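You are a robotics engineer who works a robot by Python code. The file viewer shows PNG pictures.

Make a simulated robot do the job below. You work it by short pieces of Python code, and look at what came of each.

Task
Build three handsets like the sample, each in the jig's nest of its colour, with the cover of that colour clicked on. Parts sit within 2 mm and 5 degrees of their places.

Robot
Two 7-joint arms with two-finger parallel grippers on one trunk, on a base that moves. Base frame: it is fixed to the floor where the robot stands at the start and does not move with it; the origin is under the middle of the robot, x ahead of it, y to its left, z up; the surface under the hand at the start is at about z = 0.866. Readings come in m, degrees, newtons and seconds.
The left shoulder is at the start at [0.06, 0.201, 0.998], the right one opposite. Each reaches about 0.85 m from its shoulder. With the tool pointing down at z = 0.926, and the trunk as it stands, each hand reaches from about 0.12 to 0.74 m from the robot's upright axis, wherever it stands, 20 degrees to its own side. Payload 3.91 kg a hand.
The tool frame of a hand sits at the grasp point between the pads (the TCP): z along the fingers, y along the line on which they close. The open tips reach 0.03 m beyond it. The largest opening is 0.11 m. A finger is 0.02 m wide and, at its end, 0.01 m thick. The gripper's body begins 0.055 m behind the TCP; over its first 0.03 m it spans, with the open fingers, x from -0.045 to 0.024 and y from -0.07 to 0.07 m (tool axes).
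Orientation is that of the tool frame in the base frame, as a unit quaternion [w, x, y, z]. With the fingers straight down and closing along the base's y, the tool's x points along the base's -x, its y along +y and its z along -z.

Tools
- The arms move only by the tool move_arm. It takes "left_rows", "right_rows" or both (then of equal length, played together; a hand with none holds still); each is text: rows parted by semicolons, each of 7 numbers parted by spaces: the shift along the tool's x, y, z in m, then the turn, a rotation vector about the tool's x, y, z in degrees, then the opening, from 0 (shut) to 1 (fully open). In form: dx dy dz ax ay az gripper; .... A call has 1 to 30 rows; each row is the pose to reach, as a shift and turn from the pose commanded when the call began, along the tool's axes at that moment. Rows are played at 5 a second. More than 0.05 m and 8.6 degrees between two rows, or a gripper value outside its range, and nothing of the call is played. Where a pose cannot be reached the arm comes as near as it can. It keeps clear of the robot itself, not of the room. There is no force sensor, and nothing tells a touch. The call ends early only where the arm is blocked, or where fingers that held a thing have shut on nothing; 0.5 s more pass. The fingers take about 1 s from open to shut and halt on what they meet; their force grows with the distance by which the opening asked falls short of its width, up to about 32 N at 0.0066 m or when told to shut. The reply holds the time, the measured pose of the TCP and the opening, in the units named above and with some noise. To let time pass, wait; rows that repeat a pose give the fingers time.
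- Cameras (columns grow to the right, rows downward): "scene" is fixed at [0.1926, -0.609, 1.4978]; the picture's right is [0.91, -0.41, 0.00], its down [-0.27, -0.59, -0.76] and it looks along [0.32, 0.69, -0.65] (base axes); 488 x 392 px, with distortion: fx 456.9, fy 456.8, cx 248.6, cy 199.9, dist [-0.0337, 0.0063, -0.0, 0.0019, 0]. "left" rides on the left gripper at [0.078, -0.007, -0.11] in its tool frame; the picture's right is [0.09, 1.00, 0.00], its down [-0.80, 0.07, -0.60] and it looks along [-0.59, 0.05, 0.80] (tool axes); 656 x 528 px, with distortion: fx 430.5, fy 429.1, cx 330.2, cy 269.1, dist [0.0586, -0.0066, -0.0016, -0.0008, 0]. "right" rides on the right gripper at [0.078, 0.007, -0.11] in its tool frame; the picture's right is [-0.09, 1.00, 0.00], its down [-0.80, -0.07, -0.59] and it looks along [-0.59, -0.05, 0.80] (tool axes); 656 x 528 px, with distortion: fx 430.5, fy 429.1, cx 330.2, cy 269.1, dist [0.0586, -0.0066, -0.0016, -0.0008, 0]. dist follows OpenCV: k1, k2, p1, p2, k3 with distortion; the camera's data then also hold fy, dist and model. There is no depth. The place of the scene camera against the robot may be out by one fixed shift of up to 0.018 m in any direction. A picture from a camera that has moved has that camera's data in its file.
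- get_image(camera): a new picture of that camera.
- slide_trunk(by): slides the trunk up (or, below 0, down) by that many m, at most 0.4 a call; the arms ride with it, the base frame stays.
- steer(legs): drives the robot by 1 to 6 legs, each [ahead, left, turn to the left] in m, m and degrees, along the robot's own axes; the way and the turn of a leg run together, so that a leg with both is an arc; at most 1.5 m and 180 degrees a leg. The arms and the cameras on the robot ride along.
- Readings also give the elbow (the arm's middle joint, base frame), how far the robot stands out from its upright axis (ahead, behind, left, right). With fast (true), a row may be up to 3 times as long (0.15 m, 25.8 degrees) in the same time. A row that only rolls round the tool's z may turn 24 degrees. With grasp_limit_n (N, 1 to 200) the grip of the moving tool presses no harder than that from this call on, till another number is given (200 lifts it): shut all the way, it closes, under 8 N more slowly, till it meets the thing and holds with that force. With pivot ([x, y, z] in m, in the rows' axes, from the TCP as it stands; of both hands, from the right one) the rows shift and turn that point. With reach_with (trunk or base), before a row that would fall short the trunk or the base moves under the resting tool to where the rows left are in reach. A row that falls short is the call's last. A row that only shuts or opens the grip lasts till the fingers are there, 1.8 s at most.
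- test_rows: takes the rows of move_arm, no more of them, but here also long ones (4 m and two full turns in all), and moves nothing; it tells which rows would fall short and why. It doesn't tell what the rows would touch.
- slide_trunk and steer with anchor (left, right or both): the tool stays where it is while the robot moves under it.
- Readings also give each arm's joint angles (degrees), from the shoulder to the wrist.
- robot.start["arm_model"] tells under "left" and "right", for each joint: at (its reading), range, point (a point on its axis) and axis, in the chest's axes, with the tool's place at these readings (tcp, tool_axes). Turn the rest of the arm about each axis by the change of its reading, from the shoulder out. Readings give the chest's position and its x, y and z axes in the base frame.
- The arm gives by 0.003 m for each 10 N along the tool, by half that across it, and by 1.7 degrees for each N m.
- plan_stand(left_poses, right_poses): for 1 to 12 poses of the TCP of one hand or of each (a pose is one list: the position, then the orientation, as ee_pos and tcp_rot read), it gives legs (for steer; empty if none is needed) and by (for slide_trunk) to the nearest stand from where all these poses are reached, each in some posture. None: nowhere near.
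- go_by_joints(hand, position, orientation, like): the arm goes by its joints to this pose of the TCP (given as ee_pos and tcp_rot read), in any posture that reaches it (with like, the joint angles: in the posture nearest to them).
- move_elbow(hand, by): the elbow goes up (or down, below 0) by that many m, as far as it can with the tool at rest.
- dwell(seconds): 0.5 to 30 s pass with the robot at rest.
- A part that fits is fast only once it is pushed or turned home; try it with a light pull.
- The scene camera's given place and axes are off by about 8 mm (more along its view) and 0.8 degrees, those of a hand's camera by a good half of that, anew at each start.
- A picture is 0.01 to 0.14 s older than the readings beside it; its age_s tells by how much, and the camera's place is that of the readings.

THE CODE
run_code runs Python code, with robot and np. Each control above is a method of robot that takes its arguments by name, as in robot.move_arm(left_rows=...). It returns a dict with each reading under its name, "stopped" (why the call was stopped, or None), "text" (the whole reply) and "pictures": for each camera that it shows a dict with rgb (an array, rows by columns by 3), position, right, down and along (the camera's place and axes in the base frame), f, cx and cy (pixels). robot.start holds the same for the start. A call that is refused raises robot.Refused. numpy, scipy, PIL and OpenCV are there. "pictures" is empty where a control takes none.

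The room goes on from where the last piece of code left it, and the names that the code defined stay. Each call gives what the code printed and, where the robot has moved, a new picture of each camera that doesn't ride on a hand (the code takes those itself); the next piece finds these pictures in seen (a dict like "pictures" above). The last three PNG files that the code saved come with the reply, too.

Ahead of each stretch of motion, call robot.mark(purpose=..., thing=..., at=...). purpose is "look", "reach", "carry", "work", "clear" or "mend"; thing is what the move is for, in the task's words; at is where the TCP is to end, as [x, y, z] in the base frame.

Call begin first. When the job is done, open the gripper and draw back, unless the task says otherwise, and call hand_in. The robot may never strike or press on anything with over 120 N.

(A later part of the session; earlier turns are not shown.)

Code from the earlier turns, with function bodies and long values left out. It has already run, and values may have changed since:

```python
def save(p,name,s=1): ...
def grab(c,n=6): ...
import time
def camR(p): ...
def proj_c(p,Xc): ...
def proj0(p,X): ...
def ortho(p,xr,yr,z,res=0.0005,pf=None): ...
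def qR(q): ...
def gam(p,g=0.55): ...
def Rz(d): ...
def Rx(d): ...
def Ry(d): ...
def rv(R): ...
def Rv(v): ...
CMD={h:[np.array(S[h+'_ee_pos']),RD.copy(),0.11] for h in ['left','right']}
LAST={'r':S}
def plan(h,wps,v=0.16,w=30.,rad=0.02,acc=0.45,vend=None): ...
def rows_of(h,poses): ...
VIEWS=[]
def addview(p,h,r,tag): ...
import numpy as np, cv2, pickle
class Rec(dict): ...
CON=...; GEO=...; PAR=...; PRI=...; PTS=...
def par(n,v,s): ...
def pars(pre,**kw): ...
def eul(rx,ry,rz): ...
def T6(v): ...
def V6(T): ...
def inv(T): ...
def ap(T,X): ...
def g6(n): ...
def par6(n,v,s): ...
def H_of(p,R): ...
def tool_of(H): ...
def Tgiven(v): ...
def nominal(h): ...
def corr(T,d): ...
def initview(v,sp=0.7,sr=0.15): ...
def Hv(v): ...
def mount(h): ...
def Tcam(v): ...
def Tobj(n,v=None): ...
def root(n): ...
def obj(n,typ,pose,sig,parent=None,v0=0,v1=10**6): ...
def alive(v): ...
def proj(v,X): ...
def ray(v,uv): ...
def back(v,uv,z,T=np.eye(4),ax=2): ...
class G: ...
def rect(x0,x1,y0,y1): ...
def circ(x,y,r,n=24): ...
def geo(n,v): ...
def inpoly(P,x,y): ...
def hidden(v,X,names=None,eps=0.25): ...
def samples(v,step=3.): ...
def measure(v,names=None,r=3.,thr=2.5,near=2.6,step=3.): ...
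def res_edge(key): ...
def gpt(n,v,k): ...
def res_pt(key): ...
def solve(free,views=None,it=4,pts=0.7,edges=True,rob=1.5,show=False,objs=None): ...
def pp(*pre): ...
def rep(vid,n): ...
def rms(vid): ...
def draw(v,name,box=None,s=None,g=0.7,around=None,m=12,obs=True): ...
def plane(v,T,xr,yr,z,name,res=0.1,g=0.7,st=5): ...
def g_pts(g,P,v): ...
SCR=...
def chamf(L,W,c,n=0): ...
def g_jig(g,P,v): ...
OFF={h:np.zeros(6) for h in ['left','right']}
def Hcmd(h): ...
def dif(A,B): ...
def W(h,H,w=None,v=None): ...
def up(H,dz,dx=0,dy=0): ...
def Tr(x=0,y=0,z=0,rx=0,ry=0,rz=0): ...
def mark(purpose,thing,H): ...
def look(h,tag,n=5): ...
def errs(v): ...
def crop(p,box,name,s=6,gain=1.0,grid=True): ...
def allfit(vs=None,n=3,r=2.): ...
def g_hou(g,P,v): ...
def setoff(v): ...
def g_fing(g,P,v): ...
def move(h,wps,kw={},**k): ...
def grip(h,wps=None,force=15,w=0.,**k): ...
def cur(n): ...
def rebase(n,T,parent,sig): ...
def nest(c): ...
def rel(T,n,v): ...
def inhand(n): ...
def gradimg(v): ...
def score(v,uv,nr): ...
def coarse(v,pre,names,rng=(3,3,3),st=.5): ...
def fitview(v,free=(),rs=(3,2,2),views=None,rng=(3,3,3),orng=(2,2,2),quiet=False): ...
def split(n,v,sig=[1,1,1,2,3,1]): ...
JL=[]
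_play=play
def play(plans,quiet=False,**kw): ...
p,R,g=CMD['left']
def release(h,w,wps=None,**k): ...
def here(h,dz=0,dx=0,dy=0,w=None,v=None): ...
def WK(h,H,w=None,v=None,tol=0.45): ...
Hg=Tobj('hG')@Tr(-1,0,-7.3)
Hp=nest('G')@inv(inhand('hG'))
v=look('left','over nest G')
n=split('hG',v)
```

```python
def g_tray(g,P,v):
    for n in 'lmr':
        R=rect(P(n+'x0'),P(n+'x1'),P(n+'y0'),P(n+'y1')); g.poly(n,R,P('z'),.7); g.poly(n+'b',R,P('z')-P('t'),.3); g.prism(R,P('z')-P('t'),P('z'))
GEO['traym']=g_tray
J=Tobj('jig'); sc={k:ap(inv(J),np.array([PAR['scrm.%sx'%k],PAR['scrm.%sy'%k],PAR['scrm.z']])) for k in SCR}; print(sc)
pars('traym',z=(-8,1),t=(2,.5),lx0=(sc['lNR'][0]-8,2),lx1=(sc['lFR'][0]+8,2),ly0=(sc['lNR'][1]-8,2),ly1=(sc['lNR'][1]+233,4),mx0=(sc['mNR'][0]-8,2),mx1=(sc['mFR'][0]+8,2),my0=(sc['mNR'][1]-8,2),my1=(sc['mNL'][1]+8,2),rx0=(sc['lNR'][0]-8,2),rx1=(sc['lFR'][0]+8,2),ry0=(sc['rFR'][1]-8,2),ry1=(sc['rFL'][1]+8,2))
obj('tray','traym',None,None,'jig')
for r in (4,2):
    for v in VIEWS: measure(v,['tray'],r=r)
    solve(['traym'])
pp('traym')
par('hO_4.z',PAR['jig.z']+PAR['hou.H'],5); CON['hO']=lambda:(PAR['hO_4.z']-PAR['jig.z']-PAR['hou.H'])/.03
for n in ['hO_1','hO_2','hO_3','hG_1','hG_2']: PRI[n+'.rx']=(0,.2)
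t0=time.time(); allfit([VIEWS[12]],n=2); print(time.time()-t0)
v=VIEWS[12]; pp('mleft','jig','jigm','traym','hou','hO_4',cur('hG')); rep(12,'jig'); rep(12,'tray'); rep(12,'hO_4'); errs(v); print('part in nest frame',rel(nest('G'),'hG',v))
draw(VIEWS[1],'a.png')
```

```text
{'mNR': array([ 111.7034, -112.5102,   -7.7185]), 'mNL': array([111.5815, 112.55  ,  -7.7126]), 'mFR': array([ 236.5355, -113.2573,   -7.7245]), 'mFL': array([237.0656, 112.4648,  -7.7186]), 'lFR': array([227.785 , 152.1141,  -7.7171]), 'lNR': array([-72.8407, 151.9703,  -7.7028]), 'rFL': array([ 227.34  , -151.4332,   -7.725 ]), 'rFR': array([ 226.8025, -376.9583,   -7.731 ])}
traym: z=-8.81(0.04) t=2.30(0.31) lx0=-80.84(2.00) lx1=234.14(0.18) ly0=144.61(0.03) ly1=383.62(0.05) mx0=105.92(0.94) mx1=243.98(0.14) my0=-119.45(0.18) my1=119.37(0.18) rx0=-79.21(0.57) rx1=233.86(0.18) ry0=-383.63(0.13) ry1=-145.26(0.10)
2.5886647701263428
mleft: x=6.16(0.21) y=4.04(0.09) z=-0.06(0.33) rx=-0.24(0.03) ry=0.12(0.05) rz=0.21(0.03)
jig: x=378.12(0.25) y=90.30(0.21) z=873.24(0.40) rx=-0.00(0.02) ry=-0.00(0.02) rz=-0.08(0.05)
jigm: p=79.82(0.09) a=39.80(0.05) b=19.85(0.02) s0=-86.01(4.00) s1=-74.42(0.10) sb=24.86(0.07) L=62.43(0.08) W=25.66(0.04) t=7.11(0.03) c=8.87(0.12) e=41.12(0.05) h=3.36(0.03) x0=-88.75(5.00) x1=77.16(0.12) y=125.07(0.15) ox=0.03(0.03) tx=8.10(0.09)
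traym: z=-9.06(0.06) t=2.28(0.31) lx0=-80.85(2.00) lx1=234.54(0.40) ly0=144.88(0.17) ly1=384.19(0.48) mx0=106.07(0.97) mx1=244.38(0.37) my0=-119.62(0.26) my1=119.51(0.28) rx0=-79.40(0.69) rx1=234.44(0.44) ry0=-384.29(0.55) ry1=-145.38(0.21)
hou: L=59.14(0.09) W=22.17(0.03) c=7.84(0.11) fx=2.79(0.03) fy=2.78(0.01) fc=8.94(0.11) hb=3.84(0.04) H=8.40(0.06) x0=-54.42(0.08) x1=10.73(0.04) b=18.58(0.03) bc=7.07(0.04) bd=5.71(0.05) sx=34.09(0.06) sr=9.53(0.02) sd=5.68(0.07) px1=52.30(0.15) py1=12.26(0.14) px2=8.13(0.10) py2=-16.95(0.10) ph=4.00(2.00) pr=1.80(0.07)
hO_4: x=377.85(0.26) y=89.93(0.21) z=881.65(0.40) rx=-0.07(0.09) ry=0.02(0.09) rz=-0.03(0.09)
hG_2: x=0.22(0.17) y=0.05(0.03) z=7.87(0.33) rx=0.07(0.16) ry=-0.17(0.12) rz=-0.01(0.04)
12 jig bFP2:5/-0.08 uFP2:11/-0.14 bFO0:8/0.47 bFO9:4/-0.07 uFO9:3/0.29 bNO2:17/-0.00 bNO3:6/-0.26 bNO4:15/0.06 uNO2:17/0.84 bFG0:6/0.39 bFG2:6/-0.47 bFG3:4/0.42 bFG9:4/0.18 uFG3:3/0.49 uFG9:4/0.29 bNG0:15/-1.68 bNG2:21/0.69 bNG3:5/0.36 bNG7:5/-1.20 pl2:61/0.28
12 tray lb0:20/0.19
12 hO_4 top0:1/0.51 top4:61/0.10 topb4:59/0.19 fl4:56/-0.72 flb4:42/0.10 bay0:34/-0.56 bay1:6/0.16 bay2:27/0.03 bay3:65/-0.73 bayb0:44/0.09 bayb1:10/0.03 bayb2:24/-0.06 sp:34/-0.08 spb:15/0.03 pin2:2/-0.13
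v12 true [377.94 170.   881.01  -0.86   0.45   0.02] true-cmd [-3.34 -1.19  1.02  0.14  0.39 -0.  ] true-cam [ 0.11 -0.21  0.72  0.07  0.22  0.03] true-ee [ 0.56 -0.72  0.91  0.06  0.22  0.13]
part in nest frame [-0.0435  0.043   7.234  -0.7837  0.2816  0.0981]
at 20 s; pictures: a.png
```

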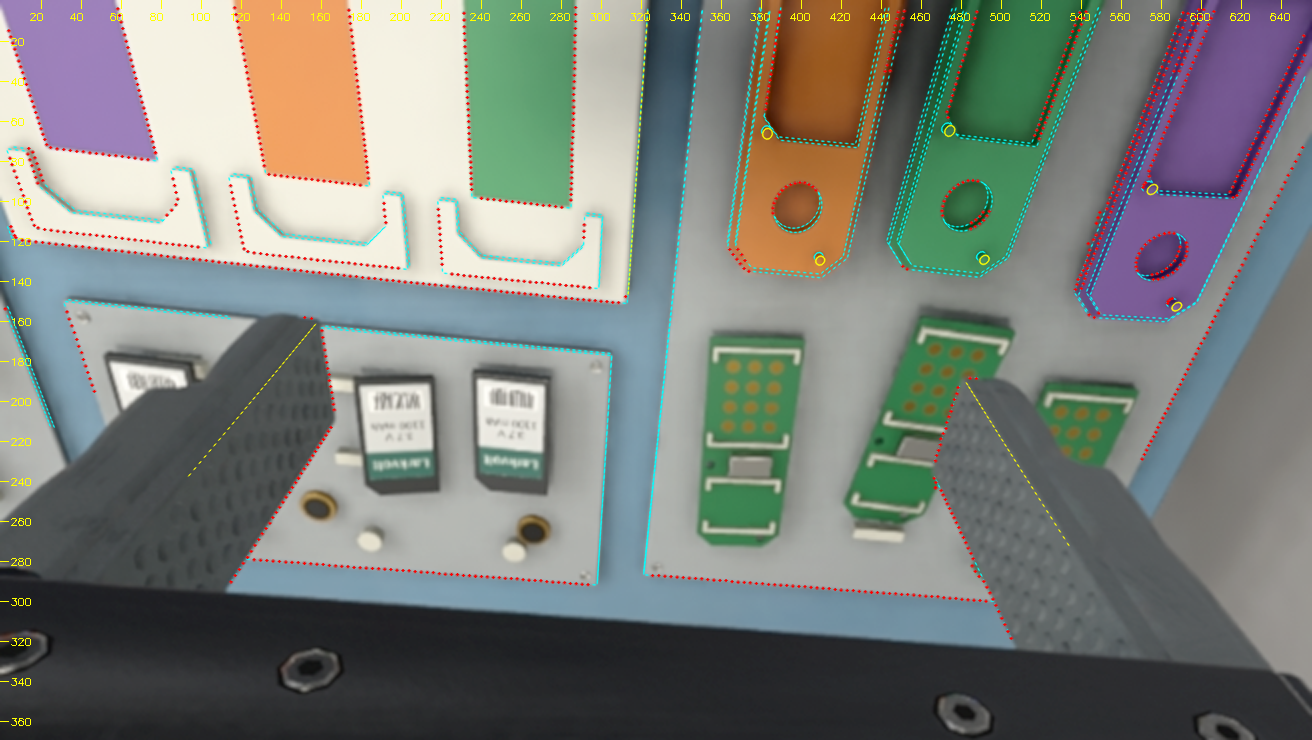

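```python
move('left',[here('left',-6.8,v=0.012)])
v=look('left','in nest G'); n=split('hG',v,[1,1,1,.2,3,1]); fitview(v,[n],orng=(1,1,1)); pp(n); print('part in nest frame',rel(nest('G'),'hG',v))
```

```text
left rows 3 t 21.0 cmd [0.3813 0.1717 0.9032] err mm [-1.91 -0.81  0.52] deg [ 0.09  0.17 -0.14] w 0.0494 stopped None
   q [-13.2, 18.6, -2.1, 117.4, -23.6, 50.6, 27.4] elbow [0.1647, 0.2885, 1.3067] chest [0.001, -0.0007, 0.9974]
view 13 left in nest G
v13 true [378.2  169.92 874.99  -1.01   0.16   0.02] true-cmd [-3.08 -1.26  1.8  -0.01  0.1  -0.01] true-cam [-0.15 -0.47 -0.05 -0.11 -0.19  0.09] true-ee [-1.08 -0.5   1.28 -0.1  -0.07  0.13]
view 13 fleft:53/0.34 jig:189/0.47 hO_4:524/0.45 tray:35/0.30 hG_3:539/0.28
hG_3: x=0.20(0.03) y=0.05(0.02) z=7.86(0.08) rx=0.15(0.17) ry=-0.51(0.12) rz=-0.01(0.04)
part in nest frame [ 0.1497 -0.0164  1.2    -0.8671 -0.3546  0.0934]
at 21 s; pictures: scene
```

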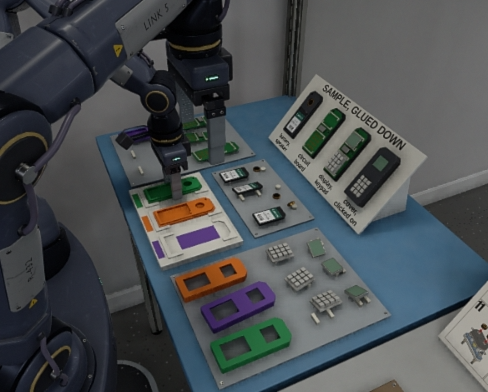

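```python
mark('clear','green housing',up(Hcmd('left'),-1))
release('left',60,[here('left',-.8,v=0.01)])
def seat_h(c):
    n=rebase('h'+c,inv(Tobj('jig'))@nest(c),'jig',[.5,.5,5,.05,.05,.5]); CON['h'+c+'seat']=lambda:(PAR[n+'.z']-PAR['hou.H'])/.03; return n
n=seat_h('G')
v=look('left','released hG'); fitview(v,[n],orng=(1,1,0)); pp(n); print('part in nest frame',rel(nest('G'),'hG',v))
OFF['left']=np.array([-3.2,-0.8,1.6,0,0.0,-0.1])
Hg=Tobj('hP')@Tr(-1,0,-7.0); mark('reach','purple housing',Hg)
move('left',[here('left',32),W('left',up(Hg,32)),W('left',up(Hg,8),None,0.06)])
v=look('left','over hP'); fitview(v,[]); print('part in hand frame',rel(Hv(v),'hP',v)); draw(v,'a.png',obs=False)
```

```text
left rows 2 t 21.8 cmd [0.3813 0.1717 0.9024] err mm [-2.71 -2.41  3.82] deg [0.2  0.17 0.09] w 0.059 stopped None
   q [-13.3, 18.8, -2.1, 117.1, -23.7, 50.7, 27.6] elbow [0.1692, 0.2879, 1.3094] chest [0.001, -0.0001, 0.9967]
view 14 left released hG
v14 true [378.93 168.94 874.86  -0.92   0.27   0.01] true-cmd [-2.36 -2.25  2.47  0.09  0.21 -0.01] true-cam [-0.2   0.57  0.38 -0.08 -0.05  0.09] true-ee [ 0.45  0.06 -1.34 -0.11  0.03 -0.1 ]
view 14 fleft:88/0.43 jig:177/0.46 hO_4:463/0.41 tray:37/0.35 hG_4:542/0.24
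hG_4: x=0.32(0.05) y=79.50(0.03) z=8.41(0.03) rx=0.00(0.05) ry=-0.02(0.05) rz=-0.02(0.04)
part in nest frame [ 0.2867 -0.3233  0.0135  0.0029 -0.0193 -0.0164]
left rows 14 t 25.1 cmd [0.3827 0.4297 0.9108] err mm [-1.42  0.98 -0.15] deg [-0.03  0.09 -0.13] w 0.0595 stopped None
   q [15.4, 14.8, -15.5, 101.7, -16.4, 54.8, -20.6] elbow [0.1448, 0.3368, 1.2963] chest [0.002, 0.0014, 0.9987]
view 15 left over hP
v15 true [382.26 429.2  881.02  -0.12   0.15   1.04] true-cmd [-0.45 -0.54  0.17 -0.15  0.12 -0.13] true-cam [ 0.73 -0.28 -1.14 -0.1   0.05  0.07] true-ee [ 1.02 -1.5   0.32 -0.12  0.03  0.01]
view 15 fleft:86/0.21 hP:580/0.28 tray:46/0.32
part in hand frame [-1.7494 -0.2159  0.4242  0.1492 -0.1243  0.0269]
at 25 s; pictures: scene, a.png
```

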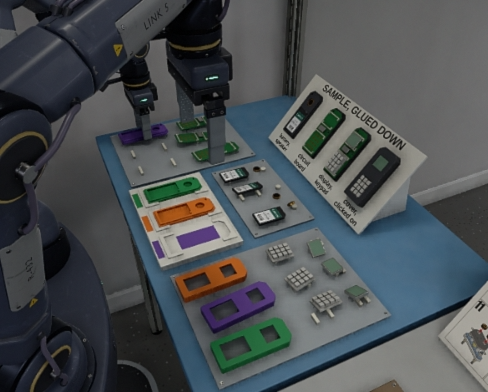

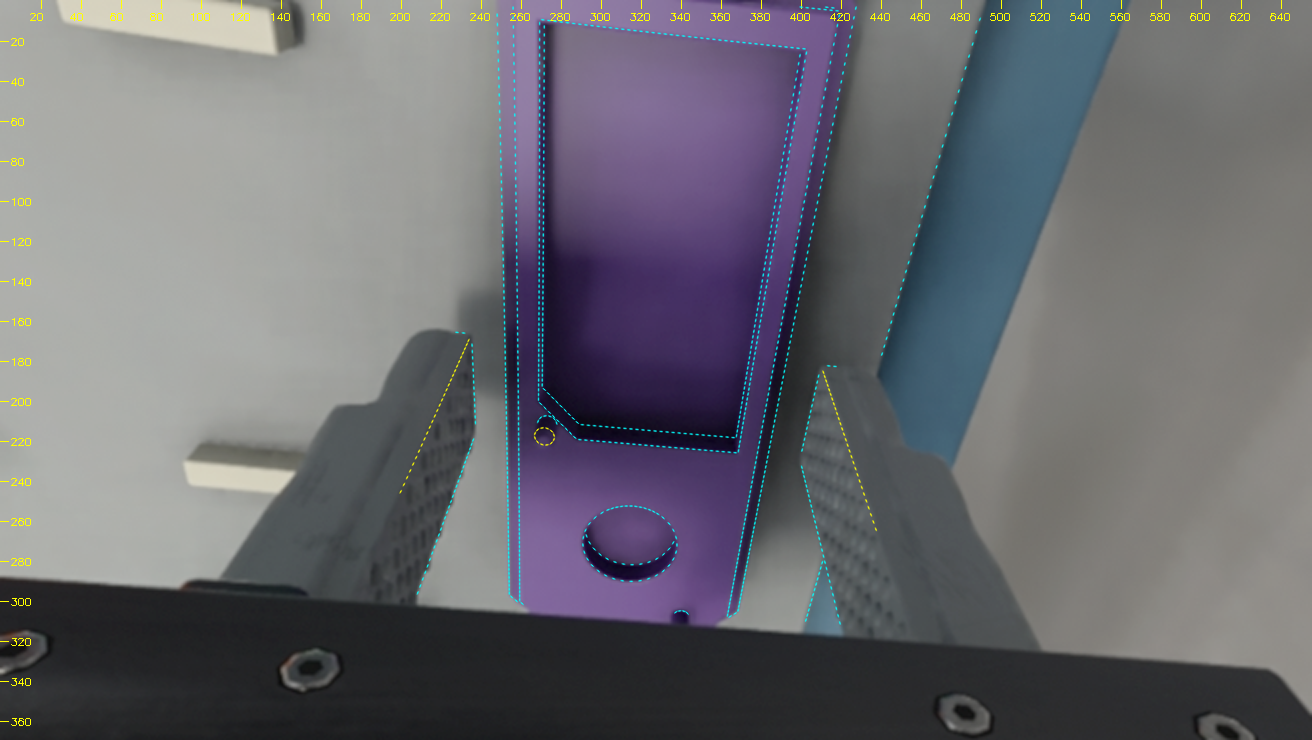

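```python
grip('left',[here('left',-6.4,v=0.02)],15)
rebase('hP',Tr(-1.75,0,6.8,.15,0,0),'left',[2,1,2,.2,1,1])
v=look('left','held hP'); fitview(v,[cur('hP')],rng=None); pp(cur('hP'))
OFF['left']=np.array([-2.6,-1.8,1.0,0,0.15,0])
Hp=nest('P')@inv(inhand('hP')); mark('carry','purple housing',Hp)
move('left',[here('left',34),W('left',up(Hp,36)),W('left',up(Hp,8),None,0.05)],v=0.2)
v=look('left','over nest P'); n=split('hP',v,[1,1,1,.2,1,1]); fitview(v,[n]); pp(n); print('part in nest frame',rel(nest('P'),'hP',v)); draw(v,'a.png',obs=False)
```

```text
left rows 3 t 27.2 cmd [0.3827 0.4297 0.9044] err mm [-1.62  0.28  0.95] deg [-0.15  0.2  -0.13] w 0.0495 stopped None
   q [15.6, 15.3, -15.6, 102.1, -16.3, 54.0, -20.7] elbow [0.1447, 0.3362, 1.2956] chest [0.002, 0.0014, 0.9987]
view 16 left held hP
v16 true [380.48 428.54 875.94  -0.02   0.17   0.9 ] true-cmd [-2.23 -1.2   1.49 -0.06  0.15 -0.26] true-cam [-0.   -0.72 -0.24 -0.02  0.01 -0.04] true-ee [-0.5  -1.4   0.54  0.09 -0.05 -0.13]
view 16 fleft:55/0.40 tray:41/0.14 hP_1:588/0.32
hP_1: x=-1.32(0.03) y=0.03(0.02) z=5.81(0.09) rx=0.17(0.17) ry=-0.28(0.12) rz=0.03(0.04)
Traceback (most recent call last):
  File "code28", line 7, in <module>
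    move('left',[here('left',34),W('left',up(Hp,36)),W('left',up(Hp,8),None,0.05)],v=0.2)
    ~~~~^^^^^^^^^^^^^^^^^^^^^^^^^^^^^^^^^^^^^^^^^^^^^^^^^^^^^^^^^^^^^^^^^^^^^^^^^^^^^^^^^
  File "code17", line 4, in move
    if 'every row is in reach' not in t: raise RuntimeError(t)
                                         ^^^^^^^^^^^^^^^^^^^^^
RuntimeError: left hand would fall short: row 14, 15, 16, 17 (row 14: the arm would meet the other arm; short by 0.008 m and 0.0 degrees; another posture of the arm reaches the last pose; with reach_with the robot looks for a place from which the rows are in reach)
at 27 s; pictures: scene
```

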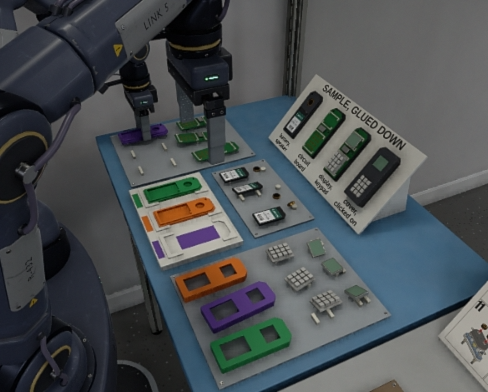

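```python
def move2(d,**k):
    pls={h:plan(h,w,**k) for h,w in d.items()}; n=max(len(p) for p in pls.values())
    pls={h:p+[p[-1]]*(n-len(p)) for h,p in pls.items()}
    t=robot.test_rows(**{h+'_rows':rows_of(h,p) for h,p in pls.items()})['text']
    if 'every row is in reach' not in t: raise RuntimeError(t)
    return play(pls)
mark('carry','purple housing',Hp)
move2({'left':[here('left',34),W('left',up(Hp,36)),W('left',up(Hp,8),None,0.04)],'right':[W('right',(470,-225,1020),75,0.12)]},v=0.2)
v=look('left','over nest P'); n=split('hP',v,[1,1,1,.2,1,1]); fitview(v,[n]); pp(n); print('part in nest frame',rel(nest('P'),'hP',v)); draw(v,'a.png',obs=False)
vr=look('right','right park',8); save(gam(vr,.8),'b.png',2)
```

```text
left rows 17 t 31.6 cmd [0.382  0.0123 0.9128] err mm [-2.49 -2.12  0.17] deg [-0.06 -0.12  0.23] w 0.0495 stopped None
right rows 17 t 31.6 cmd [ 0.47  -0.225  1.05 ] err mm [-0.8 -3.2  0.8] deg [-0.11  0.    0.  ] w 0.0751 stopped None
   q [-31.3, 32.7, 4.4, 106.5, -22.9, 54.9, 50.9] elbow [0.2162, 0.2103, 1.2972] chest [0.0025, 0.0004, 0.9979]
   q [-16.0, 18.7, -9.1, 84.0, -17.4, 80.4, 10.5] elbow [0.1631, -0.2837, 1.3091] chest [0.0025, 0.0004, 0.9979]
view 17 left over nest P
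v17 true [379.17  10.13 883.64  -0.3   -0.1    0.01] true-cmd [-2.75 -2.1   0.8  -0.13 -0.23  0.12] true-cam [ 0.91  0.81  0.18 -0.02 -0.12 -0.07] true-ee [-0.33  0.05  0.64 -0.07 -0.11 -0.1 ]
view 17 fleft:57/0.34 jig:204/0.56 hO_4:561/0.16 tray:12/1.14 hG_4:101/0.35 hP_2:574/0.21
hP_2: x=-1.05(0.03) y=0.04(0.02) z=5.54(0.07) rx=0.12(0.16) ry=-0.02(0.10) rz=0.02(0.03)
part in nest frame [ 0.079  -0.2786  7.5359 -0.1801 -0.1168  0.1134]
view 18 right right park
at 32 s; pictures: scene, a.png, b.png
```

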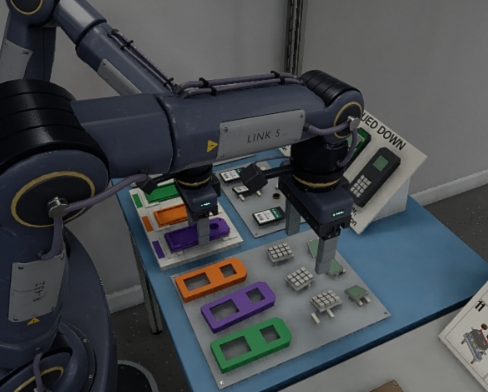

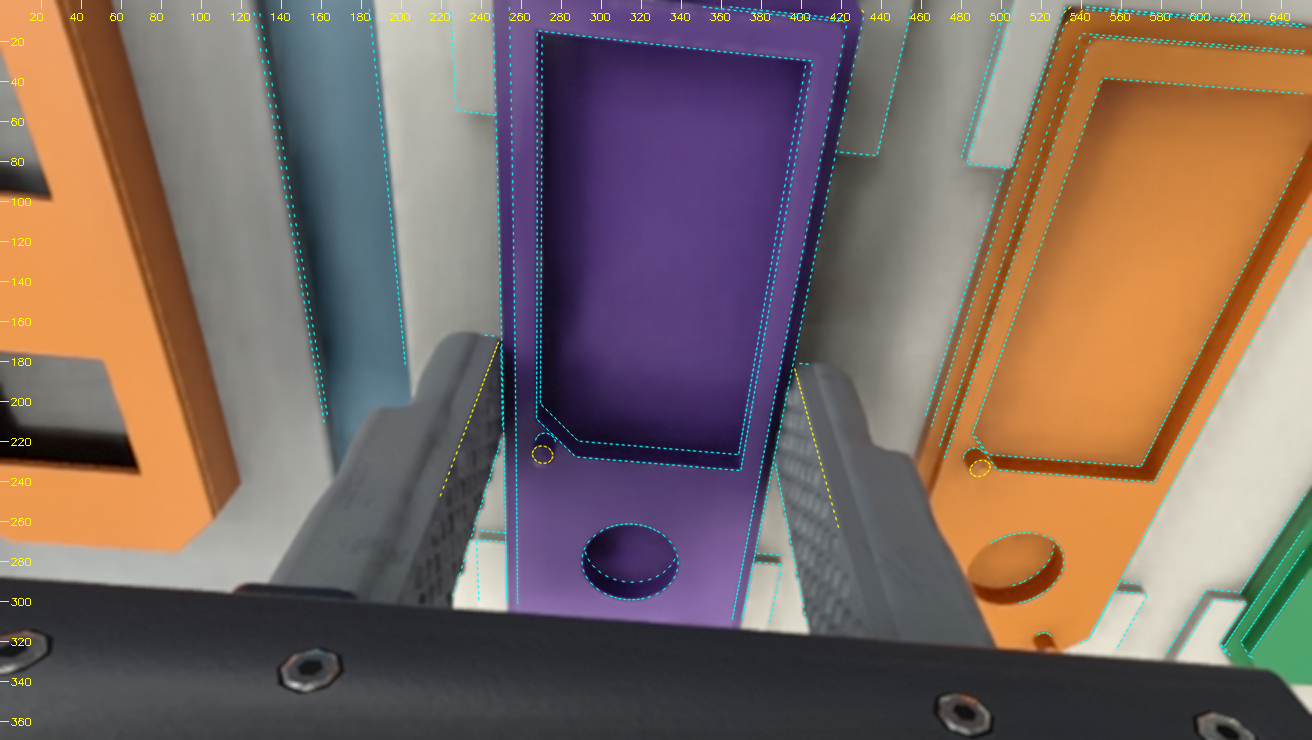

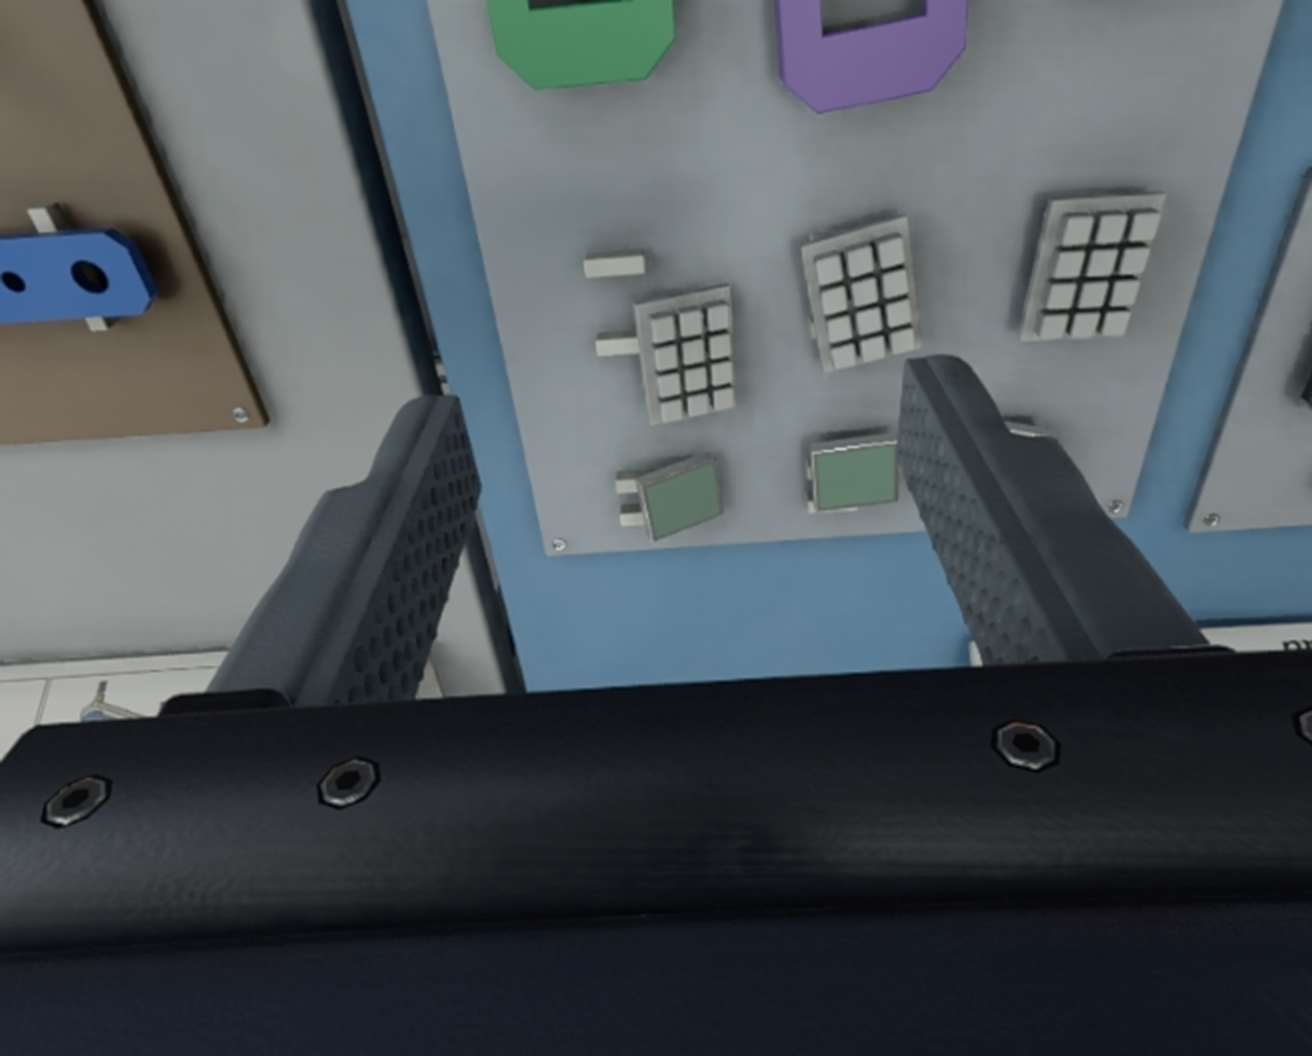

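```python
move('left',[here('left',-2.5,dy=.25,v=0.012),here('left',-7.3,dy=.25,v=0.012)])
v=look('left','in nest P'); n=split('hP',v,[1,1,1,.2,3,1]); fitview(v,[n],orng=(1,1,1)); pp(n); print('part in nest frame',rel(nest('P'),'hP',v))
```

```text
left rows 4 t 32.7 cmd [0.382  0.0126 0.9055] err mm [-2.49 -0.77  2.07] deg [-0.17 -0.24  0.11] w 0.0495 stopped None
   q [-31.0, 33.2, 4.2, 107.1, -23.2, 53.6, 50.8] elbow [0.2208, 0.2097, 1.2957] chest [0.0024, 0.0002, 0.9979]
view 19 left in nest P
v19 true [379.3   10.92 877.19  -0.35  -0.27  -0.14] true-cmd [-2.62 -1.57  1.66 -0.18 -0.39 -0.03] true-cam [-0.9   0.53 -0.12 -0.04 -0.23 -0.04] true-ee [-0.26 -0.7  -0.41 -0.01 -0.16 -0.14]
view 19 fleft:55/0.32 jig:206/0.34 hO_4:572/0.21 tray:25/1.02 hG_4:74/0.42 hP_3:542/0.20
hP_3: x=-1.14(0.03) y=0.05(0.02) z=5.58(0.07) rx=0.10(0.16) ry=-0.75(0.11) rz=-0.02(0.03)
part in nest frame [ 0.1035  0.5175  1.1221 -0.2564 -1.0153 -0.0689]
at 33 s; pictures: scene
```

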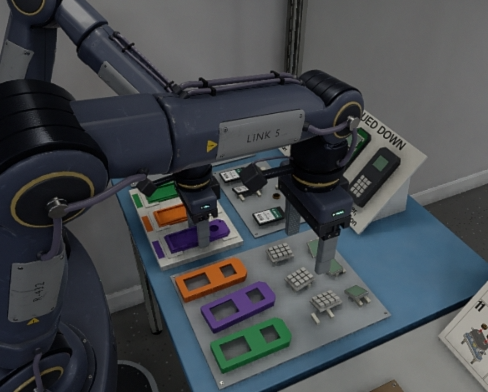

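```python
mark('clear','purple housing',up(Hcmd('left'),-1))
release('left',58,[here('left',-.8,dy=-.3,v=0.01)])
n=rebase('hP',inv(Tobj('jig'))@nest('P'),'jig',[1,1,2,.3,1,.5])
v=look('left','released hP'); fitview(v,[n],orng=(1,1,1)); pp(n); print('part in nest frame',rel(nest('P'),'hP',v))
vr=VIEWS[18]; fitview(vr)
plane(VIEWS[1],np.eye(4),(480,625),(50,205),878,'a.png',0.125)
plane(VIEWS[2],np.eye(4),(480,625),(-30,110),878,'b.png',0.125)
```

```text
left rows 2 t 33.6 cmd [0.382  0.0123 0.9047] err mm [-1.89 -0.47 -0.53] deg [0.06 0.11 0.11] w 0.0577 stopped None
   q [-30.8, 33.5, 4.2, 107.1, -23.2, 53.6, 50.6] elbow [0.2193, 0.2077, 1.2963] chest [0.0025, 0.0005, 0.9979]
view 20 left released hP
v20 true [379.71  12.19 875.06  -0.29   0.07  -0.12] true-cmd [-2.22  0.    0.33 -0.12 -0.06 -0.  ] true-cam [-0.67  1.3   0.38 -0.04 -0.07 -0.04] true-ee [-0.27  0.45  0.86 -0.18 -0.16 -0.12]
view 20 fleft:88/0.36 jig:205/0.37 hO_4:536/0.20 tray:34/0.99 hG_4:69/0.43 hP_4:571/0.24
hP_4: x=0.27(0.05) y=-79.36(0.04) z=8.49(0.09) rx=0.16(0.20) ry=0.05(0.12) rz=-0.04(0.04)
part in nest frame [ 0.2338  0.4565  0.0923  0.1632  0.0503 -0.0378]
v18 true [ 468.97 -227.58 1020.69   -0.14    0.05    0.06] true-cmd [-1.03 -2.58  0.69 -0.14  0.05  0.06] true-cam [-0.64 -1.1   0.17 -0.07  0.13 -0.08] true-ee [-0.23  0.68 -0.11 -0.02  0.05  0.06]
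view 18 fright:94/0.19 tray:321/0.08
at 34 s; pictures: scene, a.png, b.png
```

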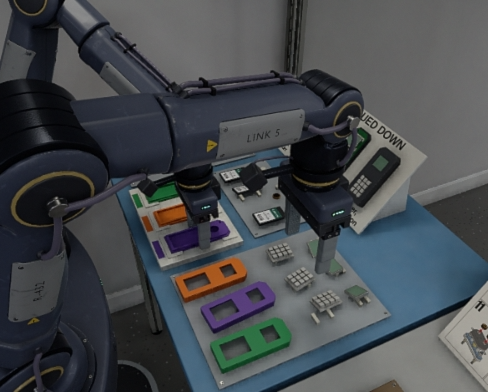

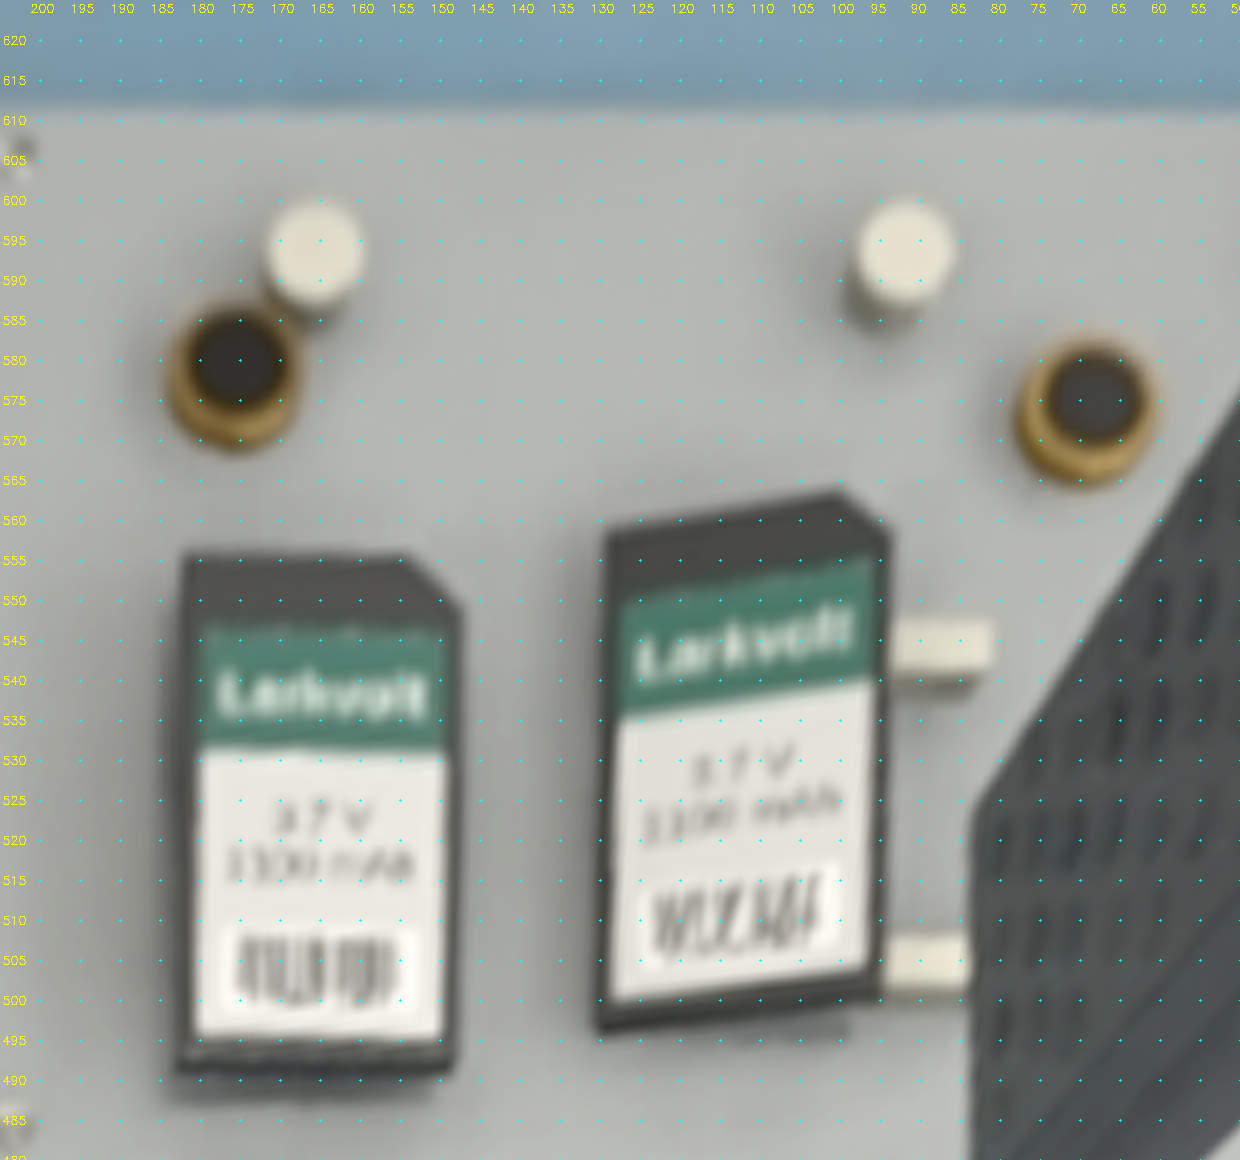

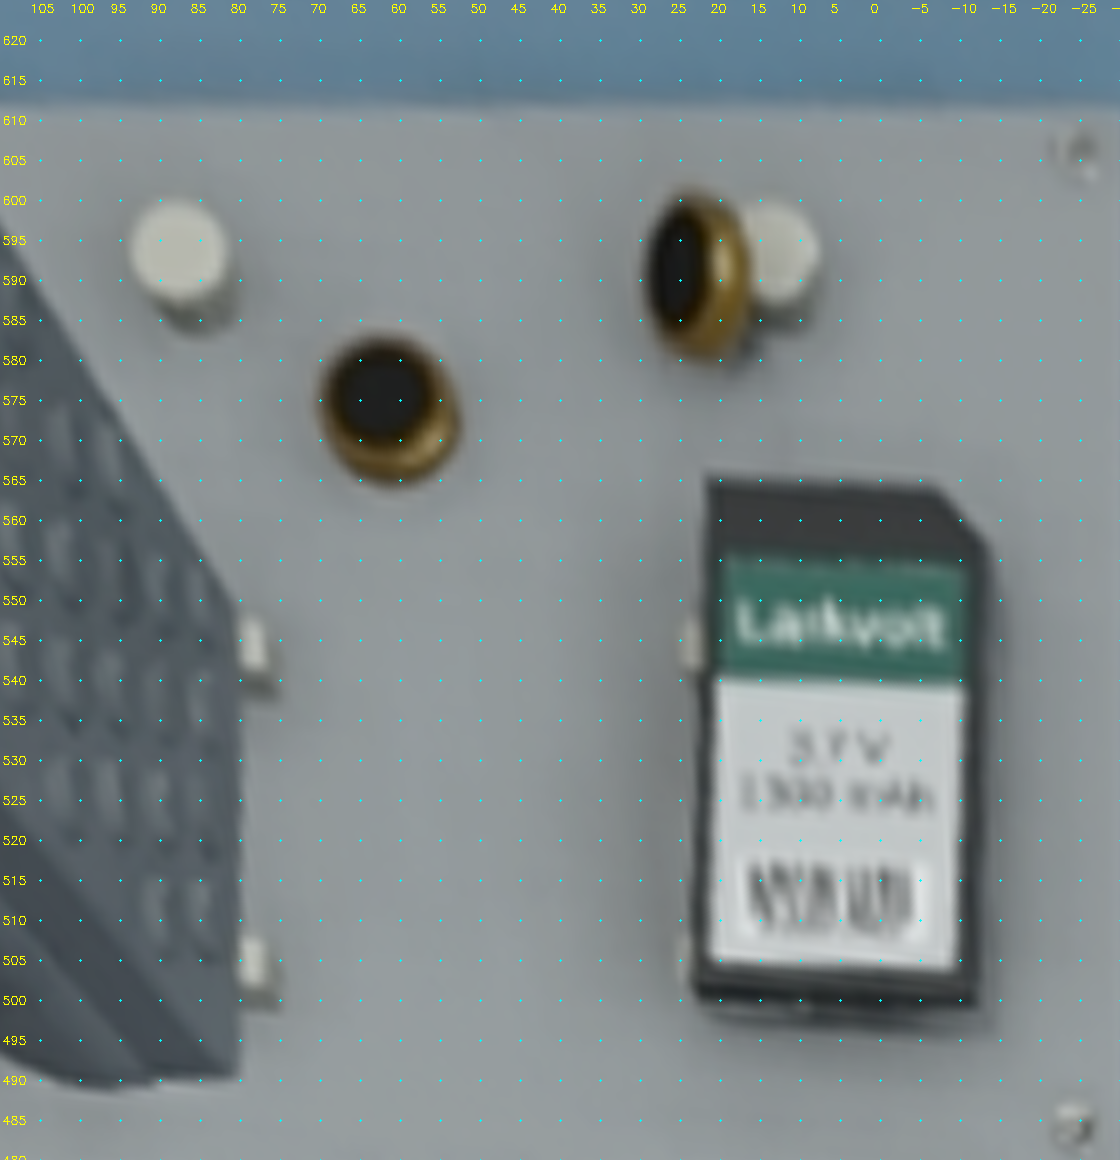

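```python
n=cur('hP'); PRI[n+'.rx']=(0,.05); PRI[n+'.ry']=(0,.05); CON['hPseat']=lambda n=n:(PAR[n+'.z']-PAR['hou.H'])/.03
def g_bat(g,P,v):
    L,W,c,H=P('L'),P('W'),P('c'),P('H'); B=[(-L,-W),(L-c,-W),(L,-W+c),(L,W),(-L,W)]
    g.poly('top',B,0); g.poly('bot',B,-H,.7); g.prism(B,-H,0)
    g.poly('lab',rect(P('l0'),P('l1'),-P('lw'),P('lw')),0); g.poly('grn',[(P('l1'),-P('lw')),(P('l2'),-P('lw')),(P('l2'),P('lw')),(P('l1'),P('lw'))],0,[.7,.3,.7],closed=False)
GEO['bat']=g_bat; pars('bat',L=(31.5,1),W=(17.5,.5),c=(6.5,1),H=(5,1),l0=(-29.4,1),l1=(6.5,1),l2=(22,1),lw=(15.4,.5))
def g_spk(g,P,v):
    C=circ(0,0,P('r'),32); g.poly('top',C,0,one=True); g.poly('bot',C,-P('H'),.7,one=True); g.prism(C,-P('H'),0); g.poly('mem',circ(0,0,P('m'),32),P('mz'),one=True); g.pt['c']=(0,0,0)
GEO['spk']=g_spk; pars('spk',r=(8.5,.5),H=(5,1),m=(6.5,.5),mz=(0.1,.1))
def g_post(g,P,v):
    C=circ(0,0,P('r'),24); g.poly('top',C,PAR['rest.h'],one=True); g.poly('bot',C,0,.3,one=True); g.prism(C,0,PAR['rest.h']); g.pt['c']=(0,0,PAR['rest.h'])
GEO['post']=g_post; pars('post',r=(6,.5)); pars('rest',h=(8,1))
def g_rest(g,P,v):
    for s,n in((-1,'n'),(1,'f')):
        C=rect(s*P('d')-P('a'),s*P('d')+P('a'),-P('b'),P('b')); g.poly(n+'t',C,PAR['rest.h']); g.poly(n+'b',C,0,.3); g.prism(C,0,PAR['rest.h'])
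GEO['rbat']=g_rest; pars('rbat',d=(20,2),a=(3,.5),b=(10,3))
def ontray(n,typ,x,y,s=3):
    p=ap(inv(Tobj('jig')),np.array([x,y,0.])); obj(n,typ,[p[0],p[1],PAR['traym.z'],0,0,0],[s,s,5,0,0,0],'jig'); CON[n]=lambda:(PAR[n+'.z']-PAR['traym.z'])/.02
for i,y in enumerate((164,90,16)): ontray('po%d'%i,'post',598,y); ontray('rb%d'%i,'rbat',528,y)
SG=[30,30,10,30,30,30]
obj('b0','bat',[524.5,165,878,0,0,-.7],SG); obj('b1','bat',[530,112,876,-18,0,-2],SG); obj('b2','bat',[533,5,878,0,0,-2],SG)
obj('s0','spk',[586,174,869.5,0,0,0],[30,30,10,.1,.1,0]); obj('s1','spk',[582,65,869.5,0,0,0],[30,30,10,.1,.1,0]); obj('s2','spk',[594,26,873,-35,0,0],[30,30,10,30,30,0])
PTS[(1,'b0')]=dict(lab0=(238,188.8),lab3=(272.3,192.3),lab1=(239.3,223.1),lab2=(271.3,226),top3=(273.3,247))
PTS[(1,'b1')]=dict(lab0=(179,192.3),lab3=(214.5,191.3),lab1=(182.8,225.9),lab2=(216,225),top3=(219.7,245))
PTS[(2,'b0')]=dict(lab0=(577.5,172.5),lab3=(610.5,170),lab1=(568.3,204.6),lab2=(599.3,202.3))
PTS[(2,'b2')]=dict(lab0=(414.5,194.4),lab3=(444.5,193),lab1=(413,224),lab2=(441.5,222.8),top3=(441.3,241.7))
PTS[(0,'b0')]=dict(lab0=(225,181),lab3=(220.3,173.3),lab1=(239.3,176.6),lab2=(234.3,169.3))
PTS[(0,'b1')]=dict(lab0=(237.8,192.3),lab3=(233.2,188),lab1=(252.5,187.9),lab2=(247.4,184))
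PTS[(0,'b2')]=dict(lab0=(259.7,223.1),lab3=(253.4,213.7),lab1=(275.3,218),lab2=(269,209))
PTS[(1,'s0')]=dict(c=(266.5,265.3)); PTS[(1,'s1')]=dict(c=(158.3,253.4)); PTS[(2,'s1')]=dict(c=(477,246.3)); PTS[(2,'s2')]=dict(c=(443,259.6))
PTS[(0,'s0')]=dict(c=(256.2,168)); PTS[(0,'s1')]=dict(c=(276,194.8)); PTS[(0,'s2')]=dict(c=(290.3,202.8))
PTS[(1,'po0')]=dict(c=(256.5,275.7)); PTS[(1,'po1')]=dict(c=(184.8,270.3)); PTS[(2,'po1')]=dict(c=(498,258)); PTS[(2,'po2')]=dict(c=(432.5,262.5)); PTS[(0,'po2')]=dict(c=(293.5,205.5))
new=['b0','b1','b2','s0','s1','s2','po0','po1','po2']
solve(new,edges=False,it=8); pp(*new)
for n in['b0','b2']: par(n+'.rx',0,.1); par(n+'.ry',0,.1)
allfit([VIEWS[i] for i in (0,1,2,3,17,18,19,20)],n=2)
pp('bat','spk','post','rest','rbat','rb1','traym','mleft','mright',*new)
draw(VIEWS[1],'a.png',around=['b0','s1','po0']); draw(VIEWS[0],'b.png',around=['b0','b2','po0','po2'])
```

```text
b0: x=524.69(0.34) y=165.18(0.25) z=877.81(0.56) rx=-0.08(1.50) ry=0.60(1.03) rz=-0.54(0.54)
b1: x=532.98(0.50) y=111.36(0.33) z=874.76(0.79) rx=-17.51(1.99) ry=0.60(1.26) rz=-1.33(0.69)
b2: x=533.56(0.75) y=5.25(0.48) z=877.84(1.24) rx=0.97(2.26) ry=0.47(1.48) rz=-1.25(0.73)
s0: x=585.55(1.38) y=174.77(0.70) z=868.96(1.78) rx=0.00(0.10) ry=0.00(0.10) rz=0.00(0.00)
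s1: x=580.67(0.86) y=64.96(0.50) z=869.61(1.13) rx=0.00(0.10) ry=0.00(0.10) rz=0.00(0.00)
s2: x=595.55(1.91) y=27.21(1.19) z=870.64(2.60) rx=-35.00(30.00) ry=0.00(30.00) rz=0.00(0.00)
po0: x=219.62(0.90) y=74.65(0.72) z=-9.06(0.02) rx=0.00(0.00) ry=0.00(0.00) rz=0.00(0.00)
po1: x=219.67(0.65) y=0.12(0.52) z=-9.06(0.02) rx=0.00(0.00) ry=0.00(0.00) rz=0.00(0.00)
po2: x=219.30(0.84) y=-75.03(0.74) z=-9.06(0.02) rx=0.00(0.00) ry=0.00(0.00) rz=0.00(0.00)
bat: L=31.50(0.19) W=17.70(0.07) c=6.84(0.20) H=4.66(0.43) l0=-29.03(0.30) l1=6.55(0.20) l2=21.92(0.36) lw=15.30(0.05)
spk: r=8.36(0.45) H=4.56(0.73) m=6.50(0.50) mz=0.10(0.10)
post: r=5.86(0.08)
rest: h=7.62(0.28)
rbat: d=20.02(0.10) a=3.00(0.09) b=10.19(2.16)
rb1: x=150.14(0.22) y=-0.27(2.16) z=-9.07(0.06) rx=0.00(0.00) ry=0.00(0.00) rz=0.00(0.00)
traym: z=-9.07(0.06) t=2.45(0.30) lx0=-80.89(2.00) lx1=234.59(0.32) ly0=144.91(0.12) ly1=384.51(0.33) mx0=103.71(2.00) mx1=244.35(0.28) my0=-119.53(0.23) my1=119.50(0.25) rx0=-80.84(2.00) rx1=234.42(0.34) ry0=-384.23(0.41) ry1=-145.42(0.17)
mleft: x=6.05(0.17) y=4.00(0.07) z=0.08(0.27) rx=-0.25(0.02) ry=0.11(0.04) rz=0.23(0.02)
mright: x=3.10(0.29) y=-3.56(0.17) z=-4.00(0.34) rx=-0.18(0.05) ry=0.26(0.09) rz=0.00(0.05)
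b0: x=524.39(0.39) y=165.03(0.21) z=878.28(0.48) rx=0.01(0.10) ry=0.02(0.10) rz=-0.49(0.26)
b1: x=532.72(0.53) y=111.48(0.28) z=875.06(0.70) rx=-17.20(0.91) ry=0.09(0.48) rz=-1.10(0.25)
b2: x=533.32(0.36) y=4.93(0.25) z=878.00(0.47) rx=0.00(0.10) ry=-0.01(0.10) rz=-1.78(0.39)
s0: x=585.72(1.42) y=174.87(0.73) z=868.87(1.83) rx=0.00(0.10) ry=0.00(0.10) rz=0.00(0.00)
s1: x=581.00(0.85) y=64.97(0.50) z=869.74(1.10) rx=0.00(0.10) ry=0.00(0.10) rz=0.00(0.00)
s2: x=595.59(1.92) y=27.18(1.19) z=870.63(2.65) rx=-38.54(24.72) ry=-4.97(19.83) rz=0.00(0.00)
po0: x=220.06(0.35) y=74.79(0.21) z=-9.07(0.06) rx=0.00(0.00) ry=0.00(0.00) rz=0.00(0.00)
po1: x=220.11(0.30) y=-0.04(0.16) z=-9.07(0.06) rx=0.00(0.00) ry=0.00(0.00) rz=0.00(0.00)
po2: x=219.92(0.35) y=-74.90(0.30) z=-9.07(0.06) rx=0.00(0.00) ry=0.00(0.00) rz=0.00(0.00)
at 34 s; pictures: a.png, b.png
```

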